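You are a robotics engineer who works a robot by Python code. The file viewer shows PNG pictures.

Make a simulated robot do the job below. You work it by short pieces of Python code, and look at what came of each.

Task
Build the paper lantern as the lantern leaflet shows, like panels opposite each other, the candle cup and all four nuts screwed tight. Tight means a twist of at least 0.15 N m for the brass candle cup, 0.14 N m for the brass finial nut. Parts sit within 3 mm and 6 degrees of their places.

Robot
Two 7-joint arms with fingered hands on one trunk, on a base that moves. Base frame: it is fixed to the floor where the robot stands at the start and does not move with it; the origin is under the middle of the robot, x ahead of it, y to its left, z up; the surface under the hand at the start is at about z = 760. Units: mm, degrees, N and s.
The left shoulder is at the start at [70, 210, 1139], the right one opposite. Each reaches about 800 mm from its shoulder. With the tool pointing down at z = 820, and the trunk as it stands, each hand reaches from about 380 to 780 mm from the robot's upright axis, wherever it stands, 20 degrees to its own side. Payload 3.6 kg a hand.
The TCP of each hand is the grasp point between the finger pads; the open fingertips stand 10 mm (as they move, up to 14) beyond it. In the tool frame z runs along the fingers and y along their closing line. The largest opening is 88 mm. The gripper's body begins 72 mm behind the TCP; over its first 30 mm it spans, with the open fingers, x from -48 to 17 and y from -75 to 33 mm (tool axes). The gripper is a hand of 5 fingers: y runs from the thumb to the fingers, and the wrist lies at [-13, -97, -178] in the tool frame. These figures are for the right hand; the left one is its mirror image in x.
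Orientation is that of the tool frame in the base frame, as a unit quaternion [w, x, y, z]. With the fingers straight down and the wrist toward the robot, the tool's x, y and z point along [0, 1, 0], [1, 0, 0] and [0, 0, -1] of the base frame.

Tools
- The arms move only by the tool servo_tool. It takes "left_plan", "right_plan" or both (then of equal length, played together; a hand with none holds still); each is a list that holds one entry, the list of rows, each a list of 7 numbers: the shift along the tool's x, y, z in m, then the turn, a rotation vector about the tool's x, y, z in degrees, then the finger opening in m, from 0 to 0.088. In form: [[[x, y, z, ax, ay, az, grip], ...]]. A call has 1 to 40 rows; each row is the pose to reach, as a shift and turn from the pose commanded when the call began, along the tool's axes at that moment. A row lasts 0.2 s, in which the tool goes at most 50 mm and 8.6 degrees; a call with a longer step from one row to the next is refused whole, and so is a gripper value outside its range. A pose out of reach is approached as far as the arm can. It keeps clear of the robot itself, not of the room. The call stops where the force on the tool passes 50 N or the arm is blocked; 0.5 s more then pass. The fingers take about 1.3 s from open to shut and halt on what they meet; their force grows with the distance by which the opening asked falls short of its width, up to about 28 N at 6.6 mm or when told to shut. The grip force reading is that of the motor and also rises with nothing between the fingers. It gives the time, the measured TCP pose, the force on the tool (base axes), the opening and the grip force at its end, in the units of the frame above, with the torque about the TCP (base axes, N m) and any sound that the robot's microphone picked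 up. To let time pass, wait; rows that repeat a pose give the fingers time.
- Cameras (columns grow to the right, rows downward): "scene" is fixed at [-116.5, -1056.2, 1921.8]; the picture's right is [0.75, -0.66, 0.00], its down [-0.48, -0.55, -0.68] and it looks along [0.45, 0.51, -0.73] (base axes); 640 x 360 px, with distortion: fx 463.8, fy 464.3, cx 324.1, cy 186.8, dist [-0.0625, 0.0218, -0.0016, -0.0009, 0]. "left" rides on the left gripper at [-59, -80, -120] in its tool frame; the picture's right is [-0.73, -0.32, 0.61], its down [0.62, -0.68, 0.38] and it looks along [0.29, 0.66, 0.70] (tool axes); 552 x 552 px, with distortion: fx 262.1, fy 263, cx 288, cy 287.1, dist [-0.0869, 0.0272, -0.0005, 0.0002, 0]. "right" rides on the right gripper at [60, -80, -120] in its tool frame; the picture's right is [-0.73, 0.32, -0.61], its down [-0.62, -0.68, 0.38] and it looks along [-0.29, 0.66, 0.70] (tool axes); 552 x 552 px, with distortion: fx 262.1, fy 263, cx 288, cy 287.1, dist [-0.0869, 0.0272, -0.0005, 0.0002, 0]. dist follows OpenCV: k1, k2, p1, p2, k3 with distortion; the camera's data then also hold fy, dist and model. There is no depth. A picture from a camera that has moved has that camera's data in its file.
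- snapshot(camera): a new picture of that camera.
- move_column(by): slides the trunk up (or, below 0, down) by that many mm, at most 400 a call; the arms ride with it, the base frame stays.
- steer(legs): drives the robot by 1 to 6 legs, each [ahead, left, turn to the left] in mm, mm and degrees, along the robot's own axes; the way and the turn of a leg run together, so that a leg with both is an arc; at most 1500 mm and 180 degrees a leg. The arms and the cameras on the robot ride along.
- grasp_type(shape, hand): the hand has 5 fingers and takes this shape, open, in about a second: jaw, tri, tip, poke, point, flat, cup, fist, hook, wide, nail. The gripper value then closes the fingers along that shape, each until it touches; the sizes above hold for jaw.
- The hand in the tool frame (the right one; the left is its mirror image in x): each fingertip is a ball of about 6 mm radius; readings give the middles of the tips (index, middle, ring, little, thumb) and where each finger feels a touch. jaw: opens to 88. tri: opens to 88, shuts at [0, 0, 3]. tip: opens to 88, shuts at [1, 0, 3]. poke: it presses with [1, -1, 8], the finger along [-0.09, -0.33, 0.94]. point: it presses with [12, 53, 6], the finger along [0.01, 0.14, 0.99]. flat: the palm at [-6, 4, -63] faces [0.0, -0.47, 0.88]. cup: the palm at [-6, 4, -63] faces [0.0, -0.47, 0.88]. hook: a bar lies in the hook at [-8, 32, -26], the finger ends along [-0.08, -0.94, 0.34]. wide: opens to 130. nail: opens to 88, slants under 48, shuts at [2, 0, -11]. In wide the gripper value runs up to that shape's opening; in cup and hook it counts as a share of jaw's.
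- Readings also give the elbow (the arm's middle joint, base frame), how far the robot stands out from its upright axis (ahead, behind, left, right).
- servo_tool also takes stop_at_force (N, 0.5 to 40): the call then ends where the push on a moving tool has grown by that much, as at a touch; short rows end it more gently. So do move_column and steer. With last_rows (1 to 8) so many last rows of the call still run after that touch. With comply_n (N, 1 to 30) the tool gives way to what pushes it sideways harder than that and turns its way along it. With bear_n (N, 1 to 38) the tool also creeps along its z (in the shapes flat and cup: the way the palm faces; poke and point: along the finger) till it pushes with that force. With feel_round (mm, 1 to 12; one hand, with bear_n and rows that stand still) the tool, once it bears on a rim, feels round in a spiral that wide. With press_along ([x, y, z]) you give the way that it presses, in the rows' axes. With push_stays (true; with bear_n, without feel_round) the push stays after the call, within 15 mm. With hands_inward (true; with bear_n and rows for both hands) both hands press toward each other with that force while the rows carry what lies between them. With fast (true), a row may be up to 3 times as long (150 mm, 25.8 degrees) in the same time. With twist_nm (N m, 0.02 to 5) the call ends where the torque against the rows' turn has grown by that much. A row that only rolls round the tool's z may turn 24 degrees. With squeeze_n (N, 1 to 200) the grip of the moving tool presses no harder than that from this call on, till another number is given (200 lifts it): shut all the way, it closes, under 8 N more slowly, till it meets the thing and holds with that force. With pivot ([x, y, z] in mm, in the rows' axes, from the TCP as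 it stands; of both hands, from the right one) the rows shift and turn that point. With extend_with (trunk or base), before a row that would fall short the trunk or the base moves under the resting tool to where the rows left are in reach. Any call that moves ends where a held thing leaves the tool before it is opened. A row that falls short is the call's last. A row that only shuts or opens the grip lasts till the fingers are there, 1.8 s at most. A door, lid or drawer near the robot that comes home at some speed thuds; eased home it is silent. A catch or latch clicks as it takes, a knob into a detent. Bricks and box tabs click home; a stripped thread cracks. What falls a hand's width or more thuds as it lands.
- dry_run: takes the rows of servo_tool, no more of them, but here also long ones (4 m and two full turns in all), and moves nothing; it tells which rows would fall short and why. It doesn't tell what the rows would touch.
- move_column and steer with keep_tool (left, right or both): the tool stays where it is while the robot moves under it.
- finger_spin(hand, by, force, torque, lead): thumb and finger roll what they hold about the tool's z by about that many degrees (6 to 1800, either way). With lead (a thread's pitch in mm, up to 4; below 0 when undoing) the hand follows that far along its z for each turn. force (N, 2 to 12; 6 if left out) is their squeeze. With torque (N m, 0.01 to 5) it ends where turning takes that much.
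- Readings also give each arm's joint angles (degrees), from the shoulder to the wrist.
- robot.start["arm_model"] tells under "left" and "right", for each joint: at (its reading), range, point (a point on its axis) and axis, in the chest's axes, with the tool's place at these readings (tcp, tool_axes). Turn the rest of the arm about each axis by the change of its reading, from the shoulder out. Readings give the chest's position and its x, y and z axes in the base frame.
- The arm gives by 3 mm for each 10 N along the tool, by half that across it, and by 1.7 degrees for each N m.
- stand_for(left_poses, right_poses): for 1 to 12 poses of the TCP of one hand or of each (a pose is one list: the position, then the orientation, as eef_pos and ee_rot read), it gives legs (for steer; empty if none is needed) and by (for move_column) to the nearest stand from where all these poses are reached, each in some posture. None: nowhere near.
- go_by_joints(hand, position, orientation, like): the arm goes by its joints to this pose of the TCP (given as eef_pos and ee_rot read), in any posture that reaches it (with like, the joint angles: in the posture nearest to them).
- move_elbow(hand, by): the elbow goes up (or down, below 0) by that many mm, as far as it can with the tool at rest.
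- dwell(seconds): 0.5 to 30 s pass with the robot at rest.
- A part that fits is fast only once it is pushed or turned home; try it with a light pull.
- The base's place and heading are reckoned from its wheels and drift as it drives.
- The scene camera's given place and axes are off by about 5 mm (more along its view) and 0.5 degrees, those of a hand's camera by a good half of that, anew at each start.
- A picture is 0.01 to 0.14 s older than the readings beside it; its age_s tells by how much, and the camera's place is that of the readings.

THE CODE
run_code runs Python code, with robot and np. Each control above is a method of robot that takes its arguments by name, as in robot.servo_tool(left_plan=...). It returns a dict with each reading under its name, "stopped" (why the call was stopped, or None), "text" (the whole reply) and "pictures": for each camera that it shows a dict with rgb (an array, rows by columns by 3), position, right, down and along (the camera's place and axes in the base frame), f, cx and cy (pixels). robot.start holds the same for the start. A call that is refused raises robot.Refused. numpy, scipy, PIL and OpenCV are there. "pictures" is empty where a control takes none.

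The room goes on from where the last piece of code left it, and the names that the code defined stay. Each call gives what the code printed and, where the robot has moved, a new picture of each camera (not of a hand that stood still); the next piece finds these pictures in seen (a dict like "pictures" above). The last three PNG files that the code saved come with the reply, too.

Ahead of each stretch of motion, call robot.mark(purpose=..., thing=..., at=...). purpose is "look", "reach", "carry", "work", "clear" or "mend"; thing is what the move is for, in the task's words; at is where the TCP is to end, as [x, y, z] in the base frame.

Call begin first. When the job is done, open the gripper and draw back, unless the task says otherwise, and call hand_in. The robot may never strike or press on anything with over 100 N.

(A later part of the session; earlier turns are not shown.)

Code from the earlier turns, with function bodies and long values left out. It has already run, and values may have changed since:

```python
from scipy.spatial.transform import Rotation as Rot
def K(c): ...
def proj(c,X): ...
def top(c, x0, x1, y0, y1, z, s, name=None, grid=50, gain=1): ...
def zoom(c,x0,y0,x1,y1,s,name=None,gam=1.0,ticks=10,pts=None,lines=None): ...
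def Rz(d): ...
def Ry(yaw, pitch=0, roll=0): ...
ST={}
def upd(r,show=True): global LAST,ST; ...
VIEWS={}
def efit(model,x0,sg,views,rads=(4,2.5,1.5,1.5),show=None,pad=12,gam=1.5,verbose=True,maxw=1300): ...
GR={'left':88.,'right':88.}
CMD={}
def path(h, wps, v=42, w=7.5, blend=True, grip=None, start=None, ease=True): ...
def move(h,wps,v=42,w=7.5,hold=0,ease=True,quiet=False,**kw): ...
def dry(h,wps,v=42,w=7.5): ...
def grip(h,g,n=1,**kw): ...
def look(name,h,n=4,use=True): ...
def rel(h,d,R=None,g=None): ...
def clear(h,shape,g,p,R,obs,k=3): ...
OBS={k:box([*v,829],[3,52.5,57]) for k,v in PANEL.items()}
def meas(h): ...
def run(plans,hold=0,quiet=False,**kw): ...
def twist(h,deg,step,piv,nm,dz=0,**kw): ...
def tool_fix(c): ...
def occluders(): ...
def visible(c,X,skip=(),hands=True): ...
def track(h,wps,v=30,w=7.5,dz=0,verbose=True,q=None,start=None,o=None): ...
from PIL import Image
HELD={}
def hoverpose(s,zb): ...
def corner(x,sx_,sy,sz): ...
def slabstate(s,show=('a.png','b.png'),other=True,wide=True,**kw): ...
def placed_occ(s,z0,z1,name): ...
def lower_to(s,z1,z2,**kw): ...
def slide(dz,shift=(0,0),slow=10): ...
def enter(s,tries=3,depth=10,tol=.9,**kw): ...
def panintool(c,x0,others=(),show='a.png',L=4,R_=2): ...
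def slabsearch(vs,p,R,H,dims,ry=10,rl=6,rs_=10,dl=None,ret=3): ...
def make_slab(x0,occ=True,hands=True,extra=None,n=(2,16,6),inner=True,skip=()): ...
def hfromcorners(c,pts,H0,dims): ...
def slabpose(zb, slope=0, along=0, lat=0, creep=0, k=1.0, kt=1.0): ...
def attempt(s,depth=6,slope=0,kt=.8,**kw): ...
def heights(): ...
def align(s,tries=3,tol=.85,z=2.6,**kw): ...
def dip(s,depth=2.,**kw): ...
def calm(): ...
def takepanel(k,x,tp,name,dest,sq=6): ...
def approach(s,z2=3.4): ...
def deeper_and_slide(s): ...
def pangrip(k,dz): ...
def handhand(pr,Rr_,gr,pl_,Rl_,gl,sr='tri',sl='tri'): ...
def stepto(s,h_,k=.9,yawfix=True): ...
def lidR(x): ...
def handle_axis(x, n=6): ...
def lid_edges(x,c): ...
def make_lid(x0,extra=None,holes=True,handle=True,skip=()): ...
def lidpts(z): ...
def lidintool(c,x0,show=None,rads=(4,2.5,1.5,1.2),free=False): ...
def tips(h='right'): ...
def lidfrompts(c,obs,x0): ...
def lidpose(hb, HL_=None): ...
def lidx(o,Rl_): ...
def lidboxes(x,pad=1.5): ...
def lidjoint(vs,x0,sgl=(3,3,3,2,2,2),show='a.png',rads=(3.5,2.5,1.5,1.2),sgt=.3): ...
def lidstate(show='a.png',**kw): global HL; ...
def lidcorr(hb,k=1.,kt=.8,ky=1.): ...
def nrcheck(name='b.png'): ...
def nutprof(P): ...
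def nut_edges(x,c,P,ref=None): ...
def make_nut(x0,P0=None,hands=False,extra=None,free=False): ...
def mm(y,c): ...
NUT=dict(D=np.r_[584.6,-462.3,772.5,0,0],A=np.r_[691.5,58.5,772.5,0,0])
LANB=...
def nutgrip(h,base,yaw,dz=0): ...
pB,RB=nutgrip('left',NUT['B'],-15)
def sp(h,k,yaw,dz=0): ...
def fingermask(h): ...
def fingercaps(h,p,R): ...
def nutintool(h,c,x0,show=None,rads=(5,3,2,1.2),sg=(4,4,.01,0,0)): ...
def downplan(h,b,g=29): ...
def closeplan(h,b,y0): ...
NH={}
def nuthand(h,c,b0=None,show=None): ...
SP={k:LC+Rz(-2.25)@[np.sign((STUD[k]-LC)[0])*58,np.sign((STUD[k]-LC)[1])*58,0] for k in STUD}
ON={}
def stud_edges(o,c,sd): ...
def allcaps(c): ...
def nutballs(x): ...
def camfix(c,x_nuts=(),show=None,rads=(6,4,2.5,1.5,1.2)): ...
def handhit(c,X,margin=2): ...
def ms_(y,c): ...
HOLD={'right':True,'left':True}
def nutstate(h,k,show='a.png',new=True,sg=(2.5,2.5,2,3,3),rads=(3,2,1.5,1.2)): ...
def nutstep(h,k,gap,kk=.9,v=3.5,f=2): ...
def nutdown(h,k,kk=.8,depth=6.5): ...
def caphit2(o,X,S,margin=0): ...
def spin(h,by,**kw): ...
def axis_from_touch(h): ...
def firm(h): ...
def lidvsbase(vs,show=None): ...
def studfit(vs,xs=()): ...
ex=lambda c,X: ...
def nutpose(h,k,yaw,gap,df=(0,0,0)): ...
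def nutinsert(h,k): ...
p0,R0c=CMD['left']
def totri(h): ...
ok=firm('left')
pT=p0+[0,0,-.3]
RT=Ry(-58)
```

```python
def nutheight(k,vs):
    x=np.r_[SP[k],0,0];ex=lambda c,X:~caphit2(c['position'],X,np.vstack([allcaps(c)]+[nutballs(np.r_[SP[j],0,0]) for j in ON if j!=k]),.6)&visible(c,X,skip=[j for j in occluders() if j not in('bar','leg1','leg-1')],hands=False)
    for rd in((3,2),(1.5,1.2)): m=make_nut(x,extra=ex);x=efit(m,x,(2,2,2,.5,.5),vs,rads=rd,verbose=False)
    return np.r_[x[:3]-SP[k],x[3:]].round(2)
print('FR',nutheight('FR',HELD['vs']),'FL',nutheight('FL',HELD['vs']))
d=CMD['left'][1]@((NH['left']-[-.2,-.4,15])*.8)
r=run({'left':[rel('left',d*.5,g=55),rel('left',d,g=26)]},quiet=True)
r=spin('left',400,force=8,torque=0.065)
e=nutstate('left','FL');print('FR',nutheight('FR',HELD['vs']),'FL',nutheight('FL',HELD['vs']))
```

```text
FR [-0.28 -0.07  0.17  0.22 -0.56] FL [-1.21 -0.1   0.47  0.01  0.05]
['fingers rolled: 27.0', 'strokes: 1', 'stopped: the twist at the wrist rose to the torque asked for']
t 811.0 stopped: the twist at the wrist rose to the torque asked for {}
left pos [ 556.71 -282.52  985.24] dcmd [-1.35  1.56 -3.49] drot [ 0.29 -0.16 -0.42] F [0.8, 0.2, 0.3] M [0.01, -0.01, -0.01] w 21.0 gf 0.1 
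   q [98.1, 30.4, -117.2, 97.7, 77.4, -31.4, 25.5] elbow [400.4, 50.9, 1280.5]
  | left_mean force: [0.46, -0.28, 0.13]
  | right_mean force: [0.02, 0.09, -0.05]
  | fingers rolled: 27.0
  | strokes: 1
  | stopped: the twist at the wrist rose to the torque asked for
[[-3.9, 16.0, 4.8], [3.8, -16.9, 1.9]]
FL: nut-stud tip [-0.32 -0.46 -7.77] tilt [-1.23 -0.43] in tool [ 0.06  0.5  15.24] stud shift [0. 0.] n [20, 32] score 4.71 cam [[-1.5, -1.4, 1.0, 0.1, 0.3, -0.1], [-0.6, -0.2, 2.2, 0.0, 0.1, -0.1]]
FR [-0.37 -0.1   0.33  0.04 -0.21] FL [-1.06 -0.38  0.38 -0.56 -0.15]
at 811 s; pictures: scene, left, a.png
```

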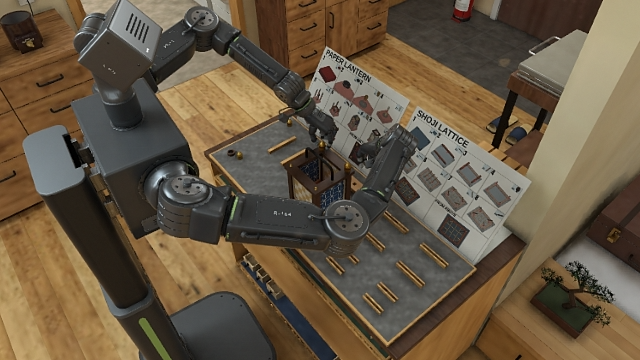

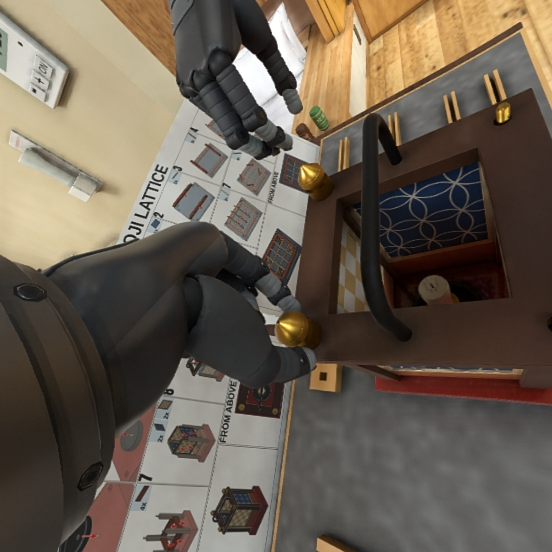

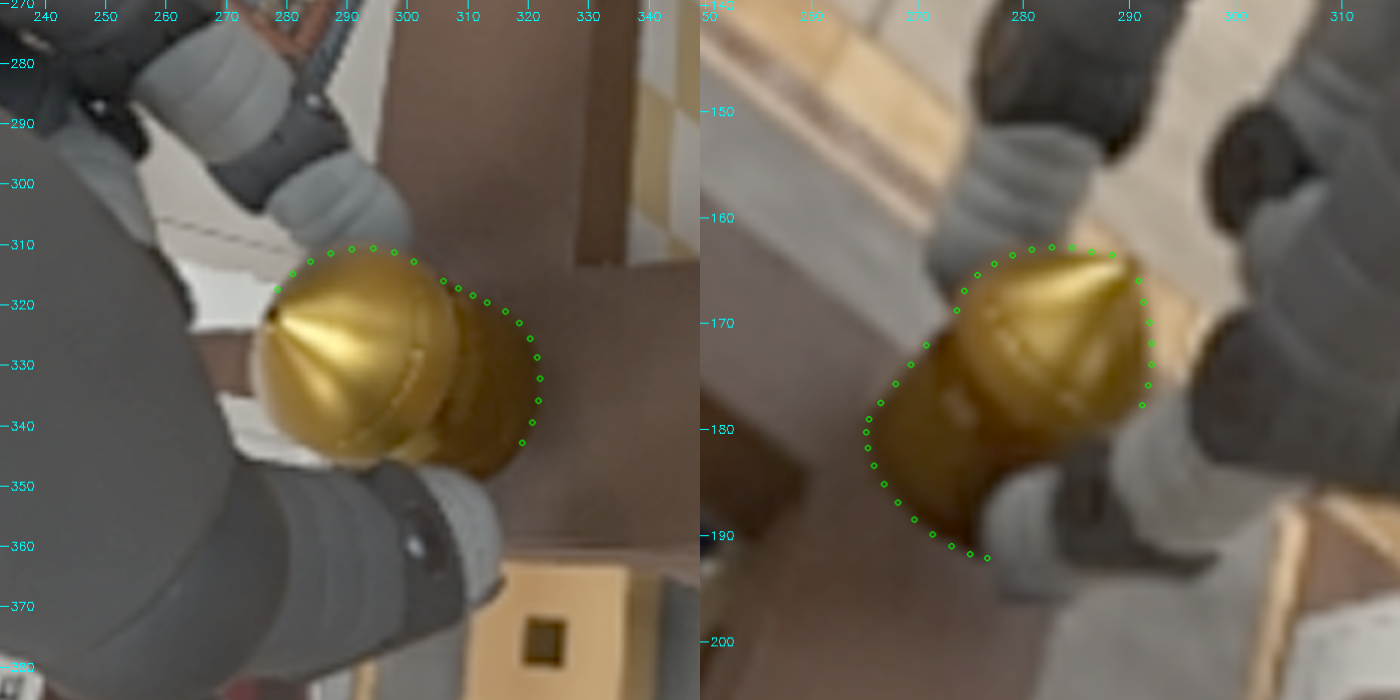

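```python
ON['FL']=True;HOLD['left']=False
def tighten(h,maxdeg,target=.185,seg_=18,piv=None):
    tot=0
    while tot<maxdeg-2:
        F=np.array(ST[h+'_wrist_force']);M=ST[h+'_moment'][2];need=max(target-max(M,0),.03);dg=min(seg_,maxdeg-tot)
        sh=np.r_[np.clip(F[:2]*.3,-1.2,1.2)*(np.linalg.norm(F[:2])>1.5),0]
        p0,Ra=CMD[h];c0=p0+Ra@np.array(piv);n=int(np.ceil(dg/2));ps=[]
        for i in range(1,n+1):
            Q=Rz(-dg*i/n);ps.append((c0+Q@(p0-c0)+sh*min(1,i/2),Q@Ra,0))
        Rm0=meas(h)[1];r=run({h:ps},twist_nm=need,quiet=True)
        m,Rm=meas(h);a=-np.degrees(Rot.from_matrix(Rm@Rm0.T).as_rotvec()[2]);tot+=a if r['stopped'] else dg
        if r['stopped']: CMD[h]=(m,Rm)
        print('t',ST['time_s'],'turned %.1f'%a,'asked +%.3f'%need,'stop' if r['stopped'] else '-','F',ST[h+'_wrist_force'],'M',ST[h+'_moment'],'touch',[t for t in ST[h+'_touch'] if t],{k:v for k,v in r.items() if 'sound' in k})
        if r['stopped']: return r,tot
    return r,tot
totri('left')
cL=look('tmpl','left',use=False);c=camfix(cL);p,R=tool_fix(c);b=R.T@(SP['FL']+[-1.1,-.25,0]-p);print('axis in tool',b)
ok=firm('left')
if ok: r,tot=tighten('left',54,piv=[b[0],b[1],0])
```

```text
t 814.6 stopped: None {}
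left pos [ 558.51 -283.41  987.14] dcmd [-0.08  0.8  -1.41] drot [ 0.4  -0.13 -0.53] F [0.4, 0.4, 0.6] M [0.01, 0.0, 0.02] w 25.2 gf 0.1 
   q [98.0, 30.4, -117.2, 97.4, 77.7, -31.4, 25.0] elbow [404.2, 49.6, 1278.4]
  | left joints allow a turn about the tool's z of: [0.0, -130.0]
axis in tool [-1.29 -0.32 15.09]
t 815.9 stopped: None {}
left pos [ 558.51 -283.11  987.14] dcmd [-0.08  1.1  -1.41] drot [ 0.4  -0.13 -0.53] F [0.0, 0.4, 0.3] M [0.02, 0.01, 0.01] w 11.6 gf 5.9 
   q [98.0, 30.4, -117.2, 97.4, 77.7, -31.4, 25.0] elbow [404.2, 49.6, 1278.4]
  | left_mean force: [0.02, 0.17, 0.22]
  | left_touch: [[-6.2, 8.0, 3.2], [4.3, 7.0, 4.1], -, -, [0.7, -9.8, 3.5]]
  | right_mean force: [-0.22, 0.0, -0.02]
  | left joints allow a turn about the tool's z of: [0.0, -130.0]
axis [-2.03 -0.64] [0.  0.4 0.3]
t 816.7 stopped: None {}
left pos [ 558.81 -282.91  987.44] dcmd [ 0.22  1.3  -1.11] drot [ 0.43 -0.24 -0.53] F [1.0, 1.4, 0.8] M [0.0, -0.03, 0.02] w 9.4 gf 13.9 
   q [98.1, 30.4, -117.2, 97.4, 77.8, -31.4, 25.0] elbow [404.2, 49.6, 1278.4]
  | left_mean force: [0.16, 0.6, 0.55]
  | left_touch: [[-6.8, 7.8, 3.8], [4.9, 6.1, 5.6], -, -, [-0.4, -10.0, 2.9]]
  | right_mean force: [-0.11, 0.17, -0.01]
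  | left joints allow a turn about the tool's z of: [0.0, -130.0]
axis [-2.28 -0.66] [0.16, 0.6, 0.55] [0.0, -0.03, 0.02]
t 819.9 turned 17.5 asked +0.165 - F [1.7, 2.6, 2.0] M [-0.03, -0.01, 0.08] touch [[-7.1, 9.9, 3.8], [5.2, 3.4, 6.3], [-1.7, -8.7, 2.6]] {}
t 822.7 turned 18.1 asked +0.105 - F [3.2, -5.6, 0.1] M [0.01, 0.01, 0.05] touch [[-6.5, 0.2, 1.3]] {}
t 825.0 turned 18.1 asked +0.135 - F [-0.8, -6.8, -0.2] M [0.0, 0.02, -0.01] touch [[-5.7, -0.4, 0.1]] {}
at 825 s; pictures: scene, left
```

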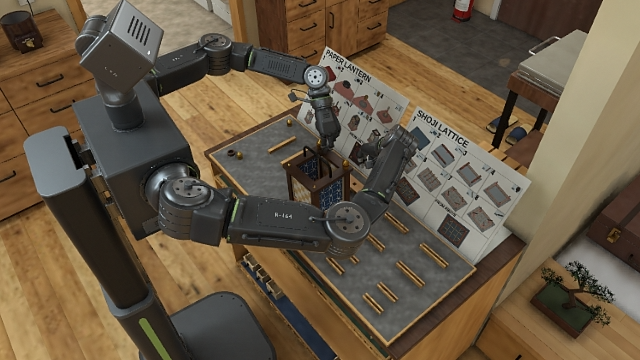

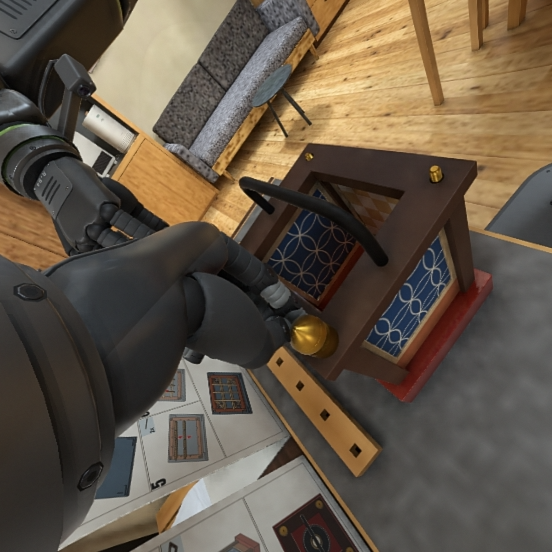

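```python
cL=look('L43','left',use=False);cR=look('R43','right',use=False);print(np.array(ST['left_fingertips']).tolist(),meas('left')[0],ST['left_width'],ST['left_gripper_force'])
Image.fromarray(np.hstack([zoom(VIEWS['R42'],30,70,330,370,3,None,1.6,20),zoom(cR,30,70,330,370,3,None,1.6,20)])).save('a.png')
zoom(cL,220,120,520,420,4,'b.png',1.7,20)
```

```text
[[-4.9, 1.4, 2.1], [11.4, 8.2, 3.8], [20.7, -4.4, -54.4], [31.5, -5.0, -59.1], [5.0, 3.7, -2.4]] [ 558.03 -290.31  985.64] 2.3 20.4
at 825 s; pictures: a.png, b.png
```

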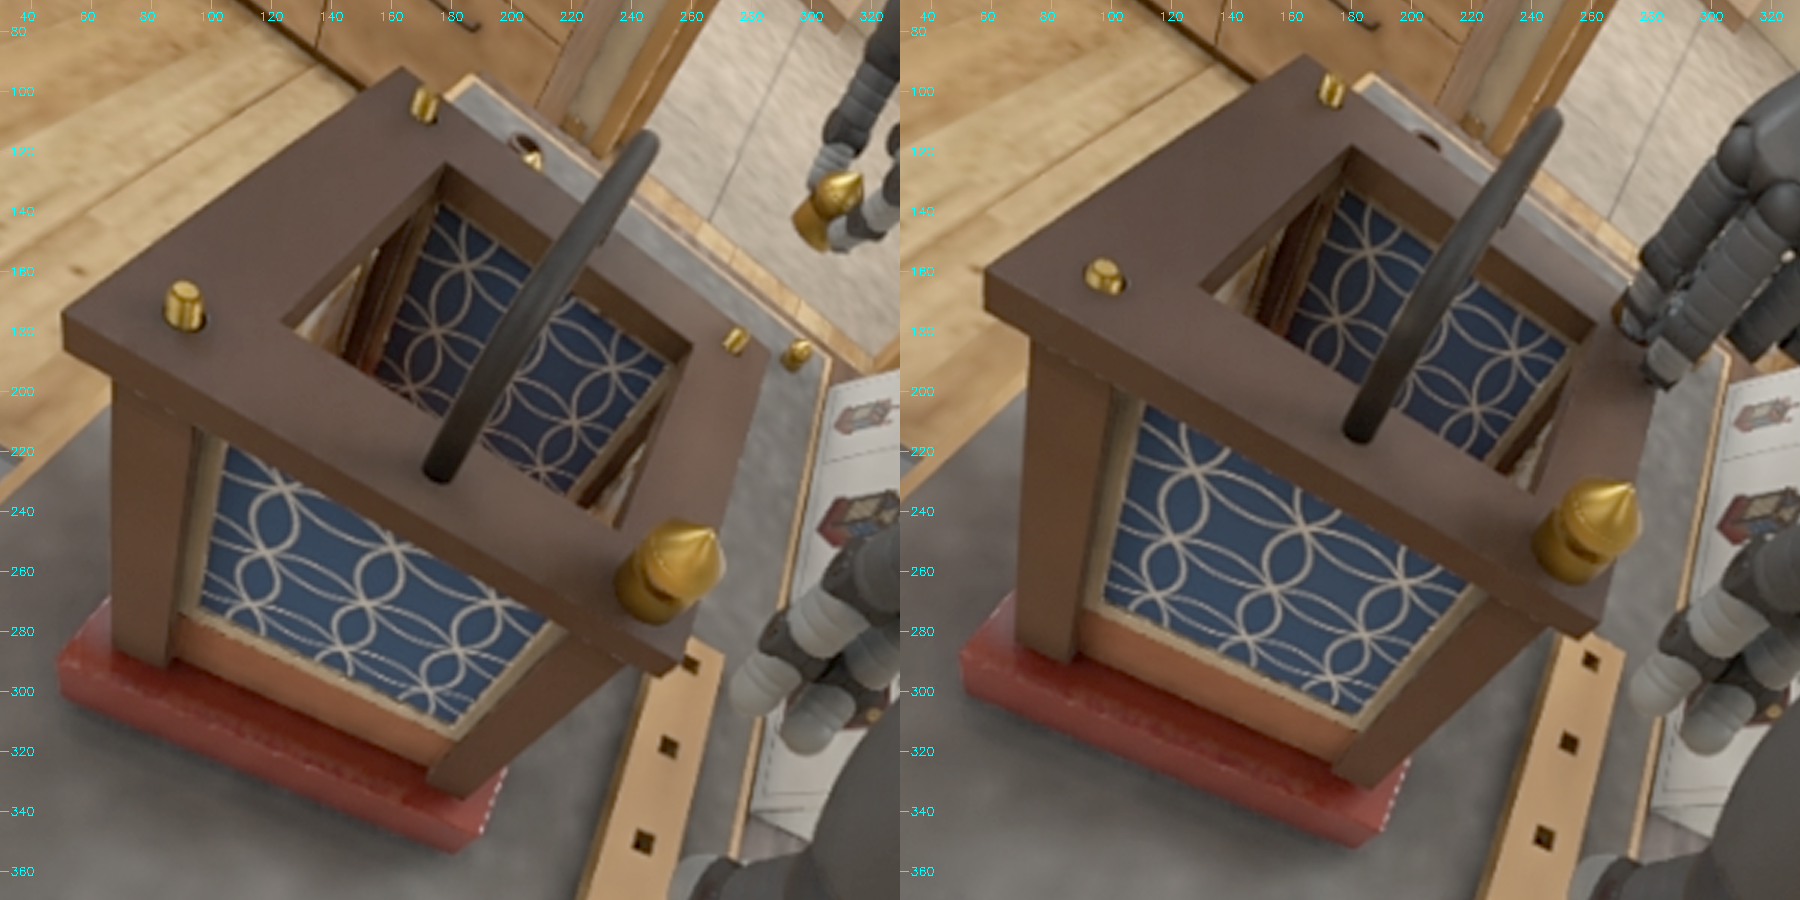

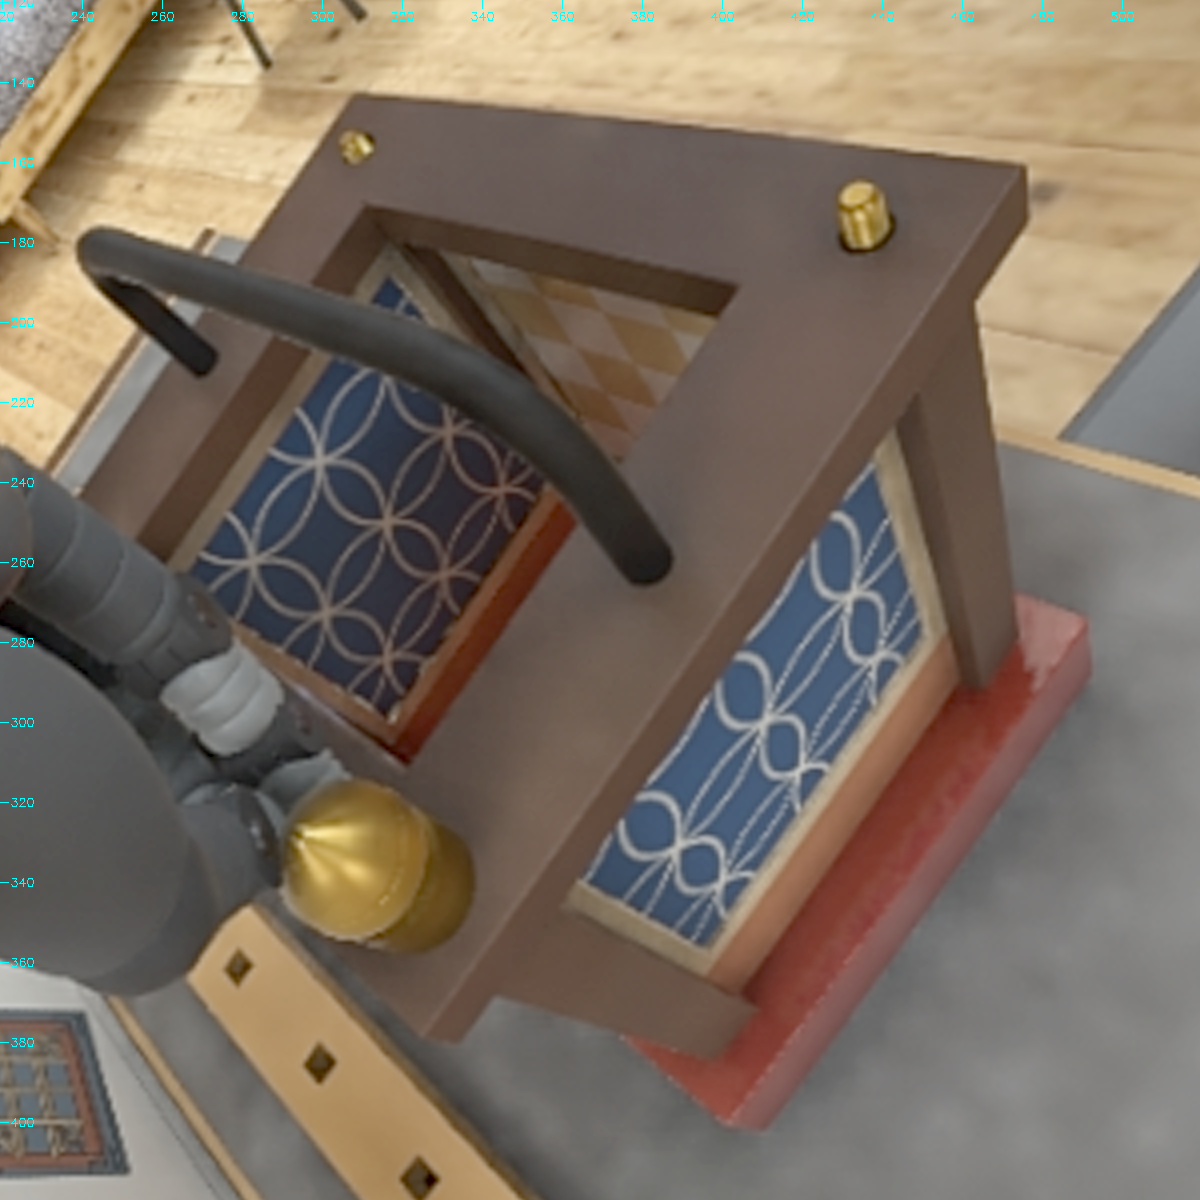

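```python
robot.mark(purpose='mend',thing='brass finial nut',at=list(map(float,CMD['left'][0]+[2.4,-12.8,0])))
r=move('left',[rel('left',[2.4,-12.8,0])],v=1.3,ease=False,stop_at_force=10)
cL=look('L44','left',use=False);cR=look('R44','right',use=False);print(np.array(ST['left_fingertips']).tolist())
Image.fromarray(np.hstack([zoom(VIEWS['R42'],30,70,330,370,3,None,1.6,20),zoom(cR,30,70,330,370,3,None,1.6,20)])).save('a.png')
zoom(cL,220,120,520,420,4,'b.png',1.7,20)
```

```text
t 826.5 stopped: stopped in row 6 (left hand): the held thing left the tool; the commanded pose is now the measured one {}
left pos [ 559.44 -295.11  987.44] dcmd [-2.03 -2.72 -1.11] drot [ 0.41 -0.32 -0.34] F [-0.6, -5.2, -0.2] M [-0.01, 0.01, 0.0] w 0.0 gf 19.5 
   q [83.3, 22.6, -95.9, 68.9, 121.5, -62.8, -69.3] elbow [409.0, 5.6, 1220.4]
  | left_touch: [[-7.1, -4.5, 1.2], -, -, -, -]
  | left joints allow a turn about the tool's z of: [20.0, -40.0]
  | stopped in row 6 (left hand): the held thing left the tool; the commanded pose is now the measured one
[[-5.7, -3.4, 0.1], [8.7, 8.4, 4.7], [20.7, -4.4, -54.4], [31.5, -5.0, -59.1], [2.7, 4.6, -1.0]]
at 827 s; pictures: scene, left, a.png, b.png
```

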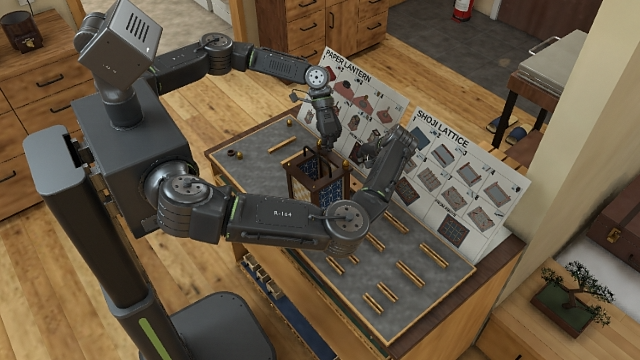

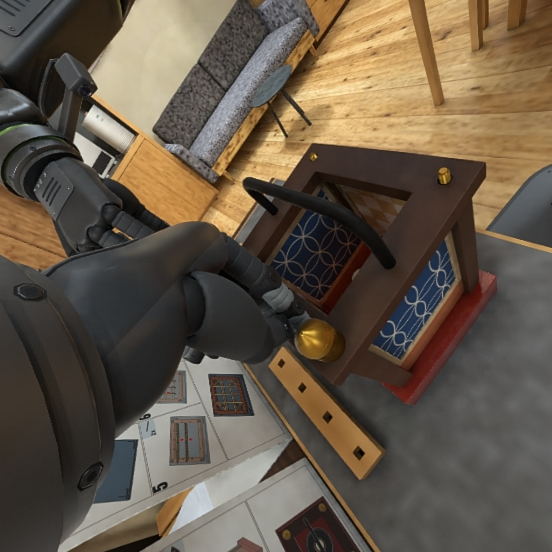

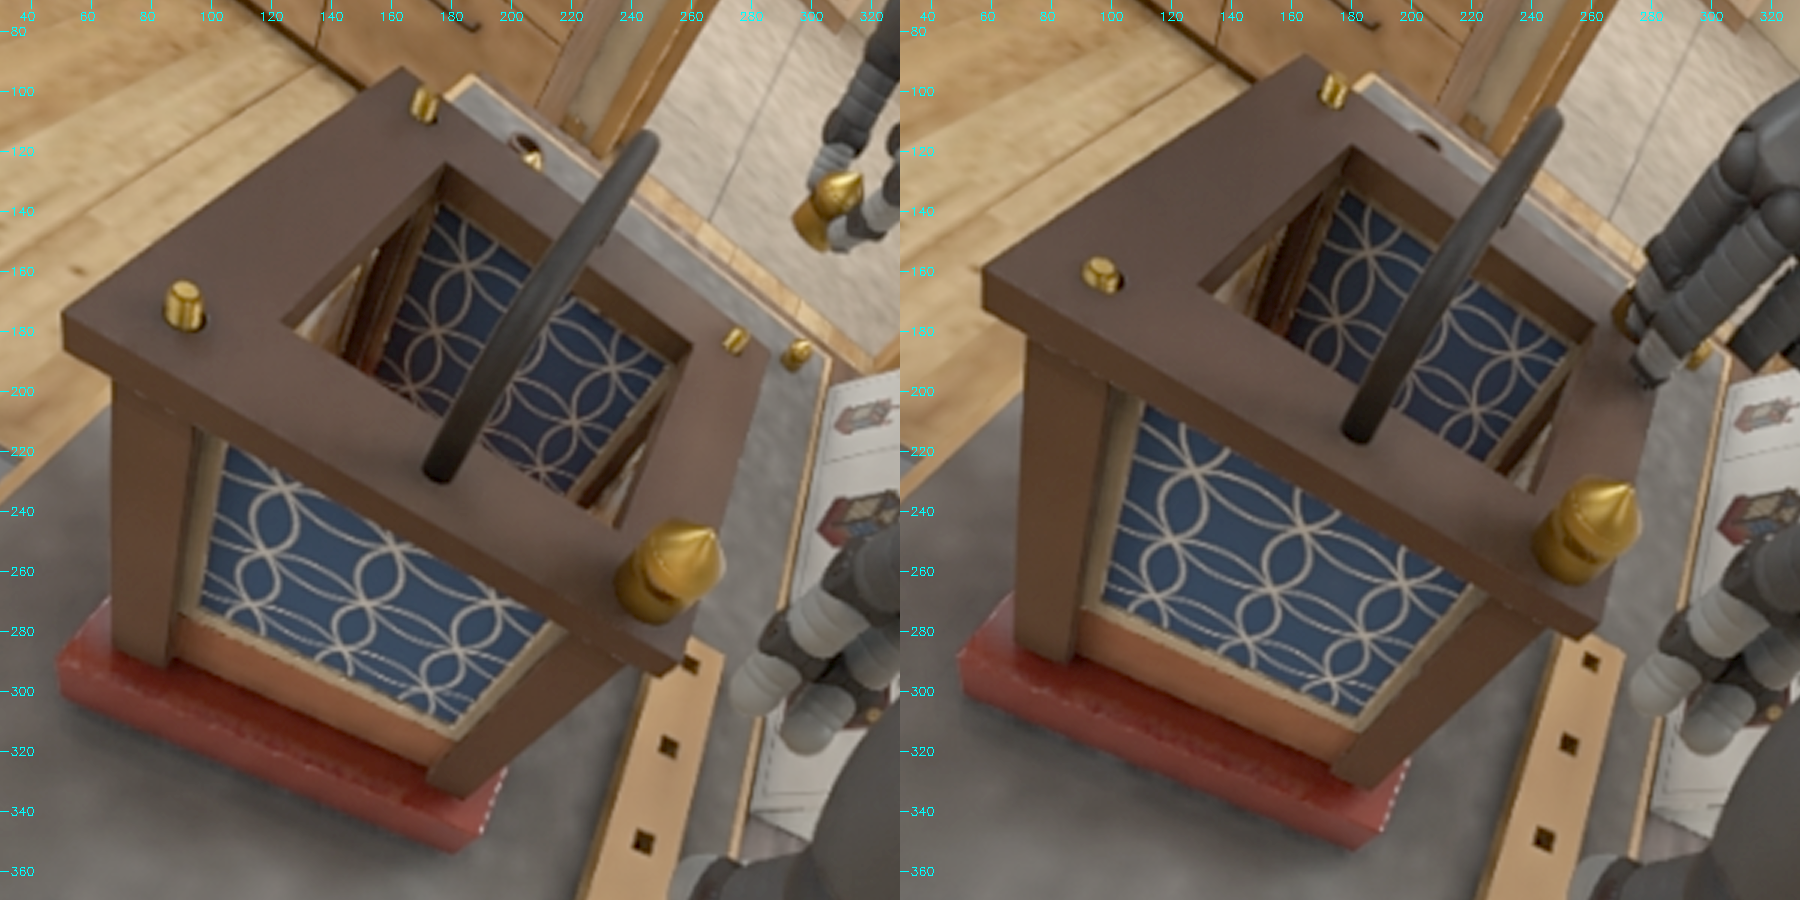

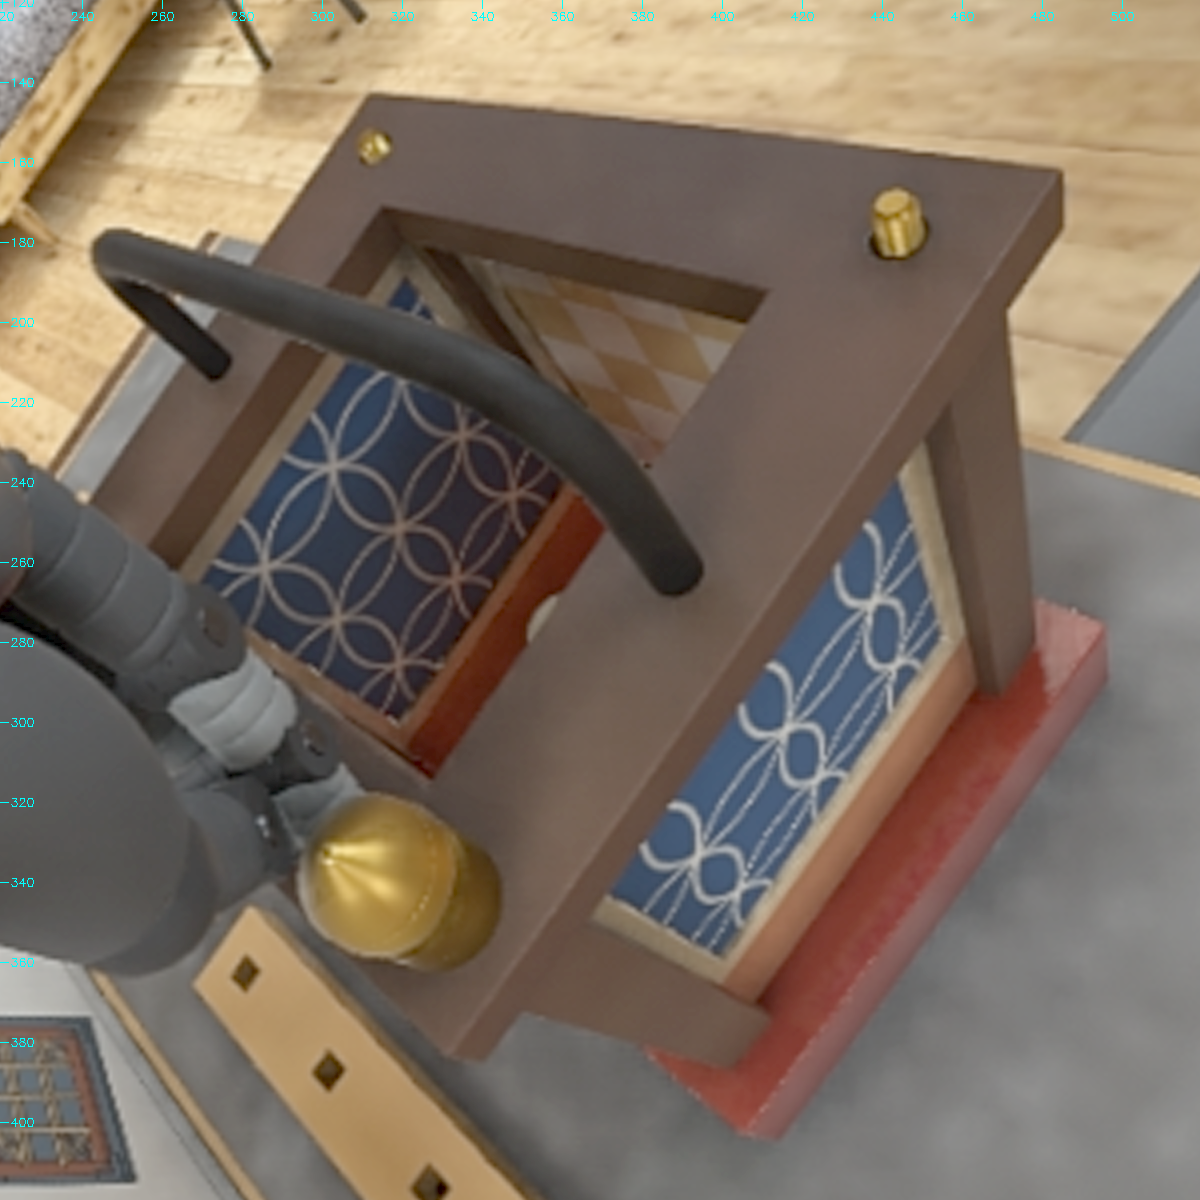

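```python
GR['left']=0
r=move('left',[rel('left',[4,-13,0])],v=1.5,ease=False,squeeze_n=3)
cL=look('L45','left',use=False);cR=look('R45','right',use=False);print(np.array(ST['left_fingertips']).tolist())
Image.fromarray(np.hstack([zoom(VIEWS['R42'],30,70,330,370,3,None,1.6,20),zoom(cR,30,70,330,370,3,None,1.6,20)])).save('a.png')
zoom(cL,220,120,520,420,4,'b.png',1.7,20)
```

```text
t 829.2 stopped: None {}
left pos [ 560.57 -304.81  986.14] dcmd [-4.91  0.58 -2.41] drot [ 0.41 -0.32 -0.34] F [-0.7, 0.5, -0.4] M [-0.01, 0.01, -0.01] w 0.0 gf 2.9 
   q [83.0, 20.2, -95.4, 66.1, 121.4, -63.4, -69.5] elbow [411.1, -9.2, 1216.0]
  | left joints allow a turn about the tool's z of: [20.0, -40.0]
[[-6.5, 0.4, 3.3], [7.6, 5.9, 5.6], [20.5, -4.8, -49.5], [31.8, -6.1, -55.2], [2.4, 0.9, 1.4]]
at 831 s; pictures: scene, left, a.png, b.png
```

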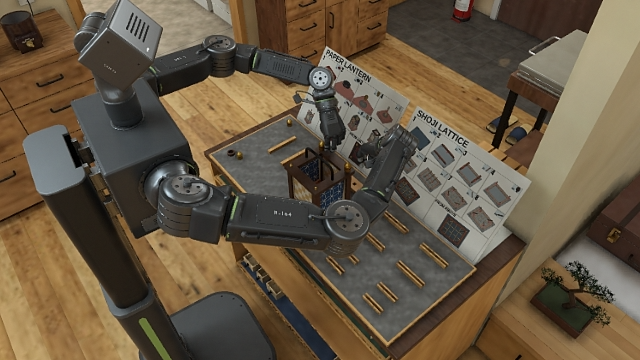

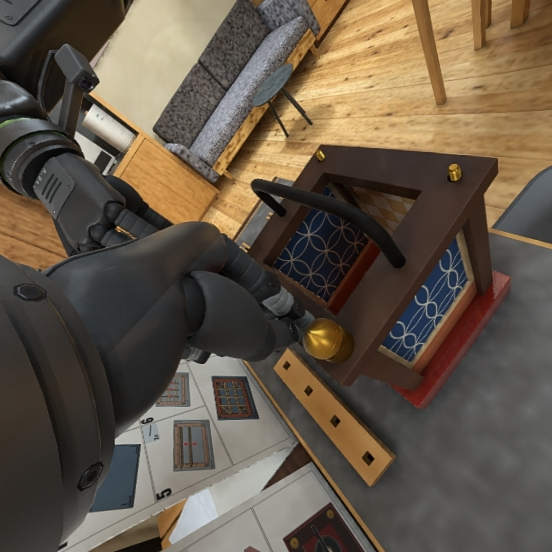

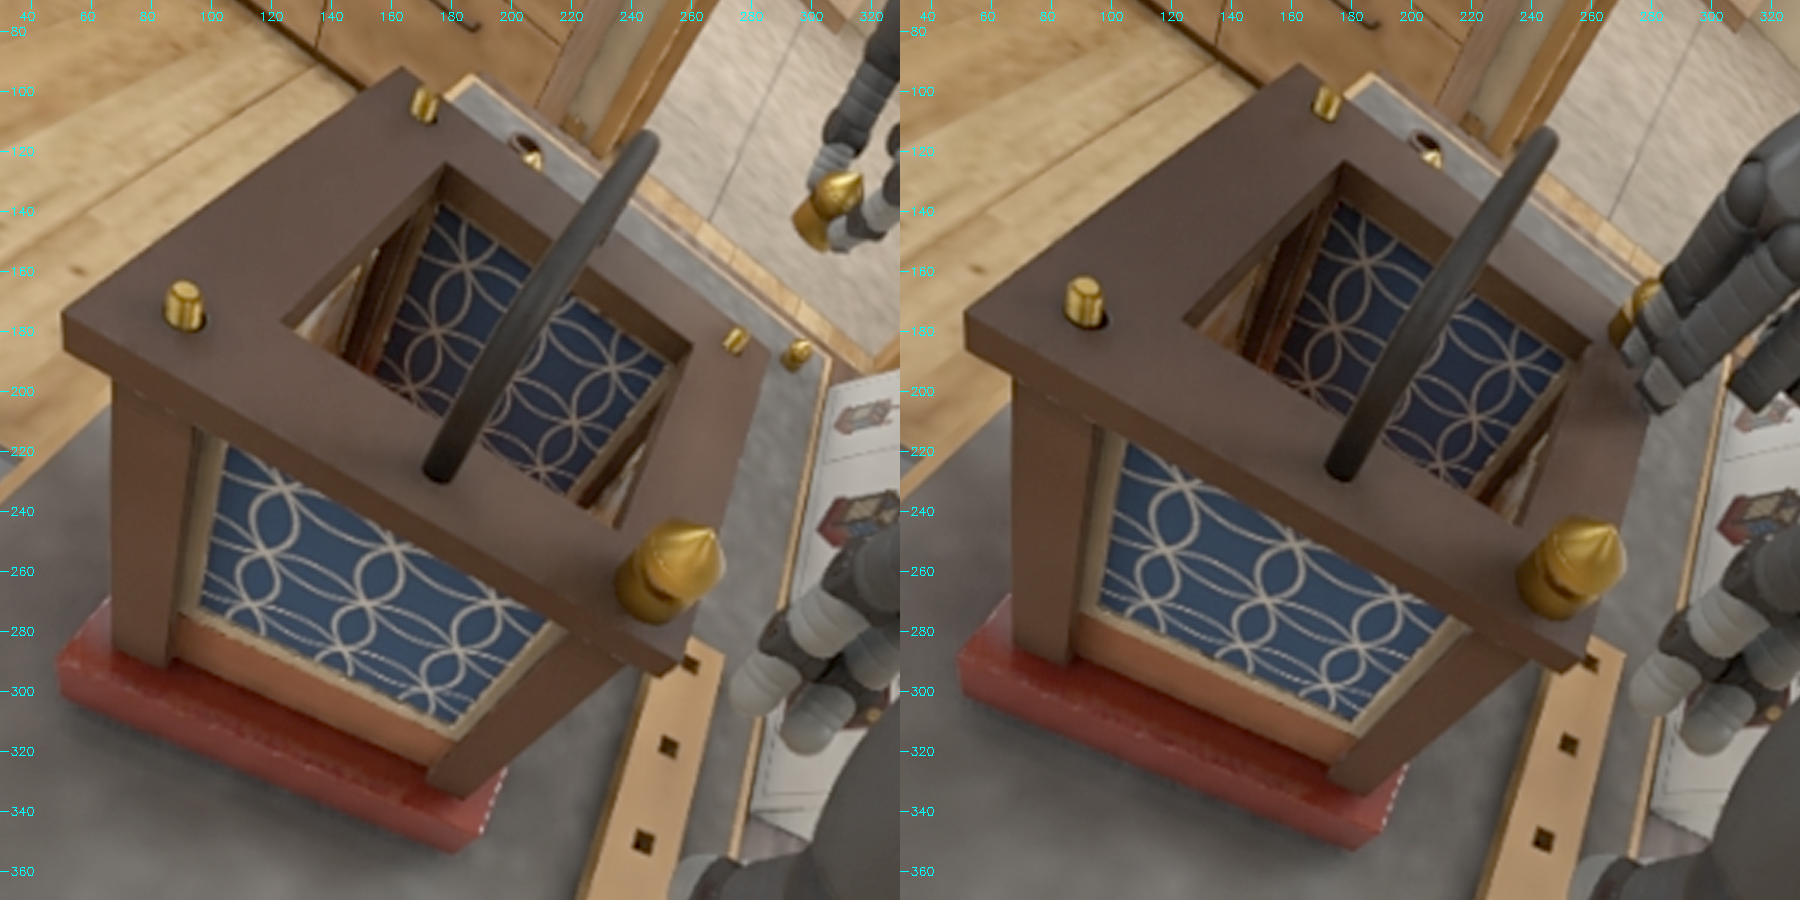

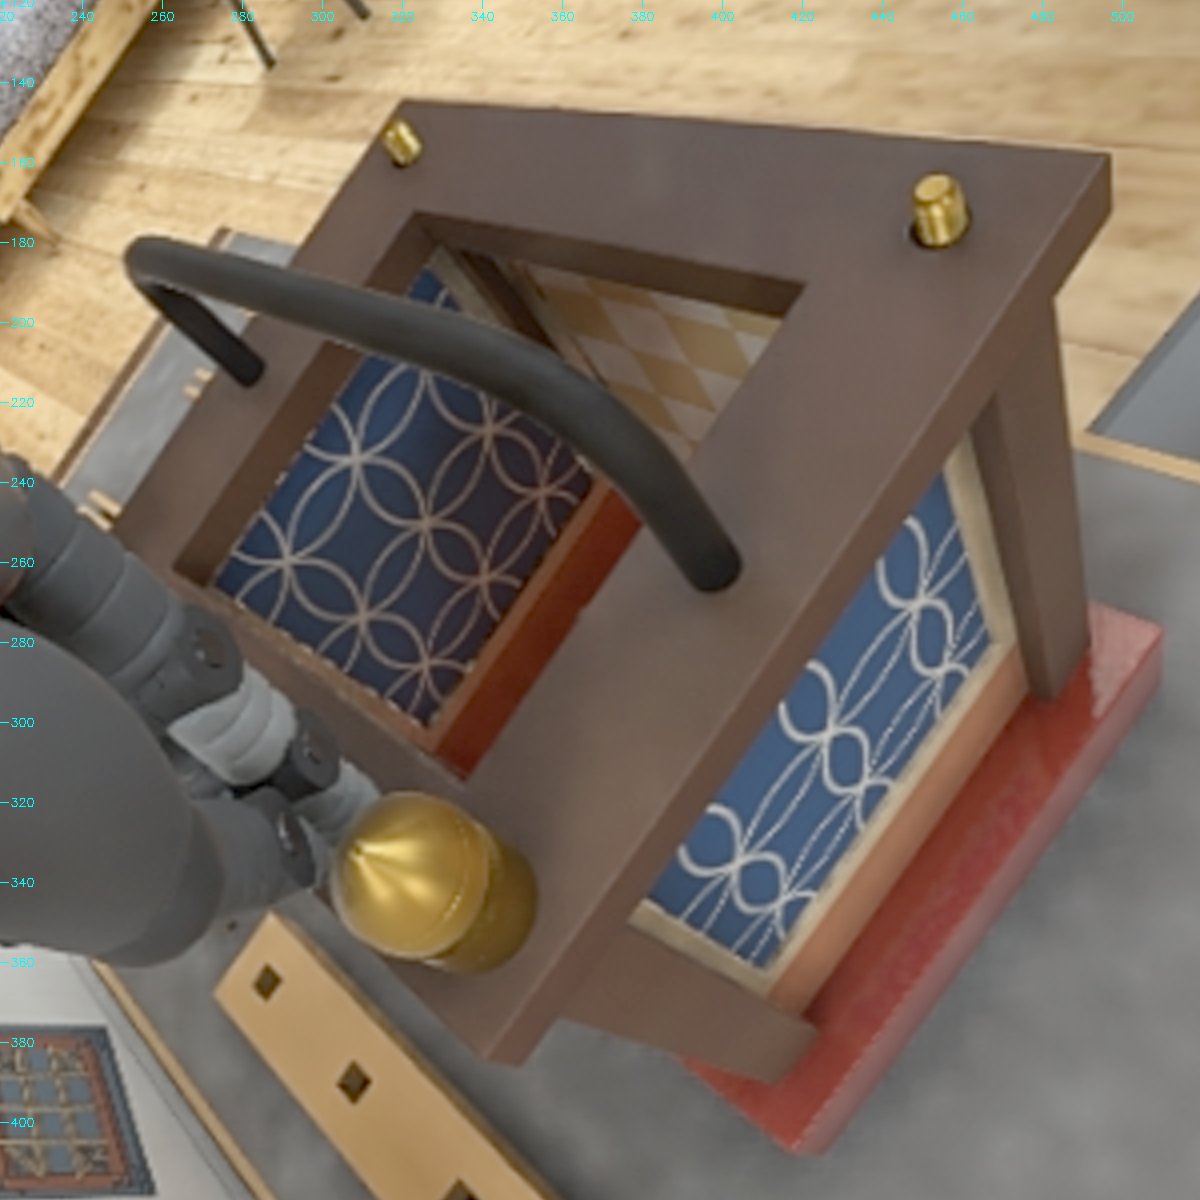

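```python
lidvsbase([cL,cR])
pA,RA=nutgrip('left',NUT['A'],-28)
p0,R0c=CMD['left']
leaf=OBS['leaf'];print(leaf)
wl=[(np.array([600,-170,1020.]),Ry(-75),40),(pA+[-22,-50,110],Ry(-38),34),(pA+[-4,-4,55],RA,33),(pA+[0,0,26],RA,32)]
st=(p0+[0,0,45],R0c)
print(track('left',[st]+wl+[(pA,RA)],verbose=False))
for p,R,g in path('left',wl+[(pA,RA,29)],v=32,start=st)[::2]+[(pA,RA,29)]: print(p.round(),clear('left','tip',max(g,40),p,R,dict(LANB,leaf=leaf),2))
```

```text
lid vs base [ 1.02 -0.18  0.14] tilt [0.14 0.11] yaw 0.02 tops [ 1.1  0.3  0.4 -0.2 -0.1  1.  -0.1 -0.3] cam [-2.  -1.3  0.4 -0.1 -0.   0.2 -0.2 -0.5  2.4 -0.2 -0.1  0. ]
(array([ 795.48, -569.95,  900.9 ]), array([  2., 700., 150.]), array([[ 0.87,  0.04,  0.5 ],
       [-0.03,  1.  , -0.02],
       [-0.5 ,  0.  ,  0.87]]))
(np.float64(0.0), np.float64(10.9), array([ 49,  29, -40,  23,  84, -41, -55]))
[ 569. -293. 1032.] [(51.4, 'bar', 'f0'), (52.3, 'lid', 'f0')]
[ 582. -241. 1027.] [(47.4, 'lid', 'f0'), (60.2, 'body', 'f0')]
[ 595. -188. 1022.] [(70.6, 'lid', 'f0'), (84.1, 'body', 'f0')]
[ 613. -138.  998.] [(108.7, 'lid', 'f0'), (121.5, 'body', 'f0')]
[631. -89. 965.] [(153.0, 'lid', 'f0'), (159.6, 'leaf', 'f3')]
[650. -41. 932.] [(129.9, 'leaf', 'f3'), (209.0, 'lid', 'f0')]
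[669.   7. 898.] [(98.4, 'leaf', 'f0'), (265.3, 'lid', 'cam')]
[684.  46. 853.] [(62.0, 'leaf', 'f0'), (283.2, 'lid', 'cam')]
[692.  59. 801.] [(30.0, 'leaf', 'f0'), (293.7, 'lid', 'cam')]
[692.  59. 788.] [(23.2, 'leaf', 'f0'), (295.2, 'lid', 'cam')]
at 831 s; pictures: none, as the robot has not moved
```

```python
ks=['L22','L23','R28']
ims=[]
for k in ks:
    c=VIEWS[k];u=proj(c,np.array([[705,70,780.]]))[0];ims.append(zoom(c,u[0]-45,u[1]-45,u[0]+45,u[1]+45,7,None,1.4))
Image.fromarray(np.hstack([im[:620,:620] for im in ims])).save('a.png')
ims=[top(VIEWS[k],640,780,-40,140,z,3.5,None,grid=20,gain=1.3) for z in(772.5,782) for k in('L22','R28')]
Image.fromarray(np.vstack([np.hstack(ims[:2]),np.hstack(ims[2:])])).save('b.png')
```

```text
at 831 s; pictures: a.png, b.png
```

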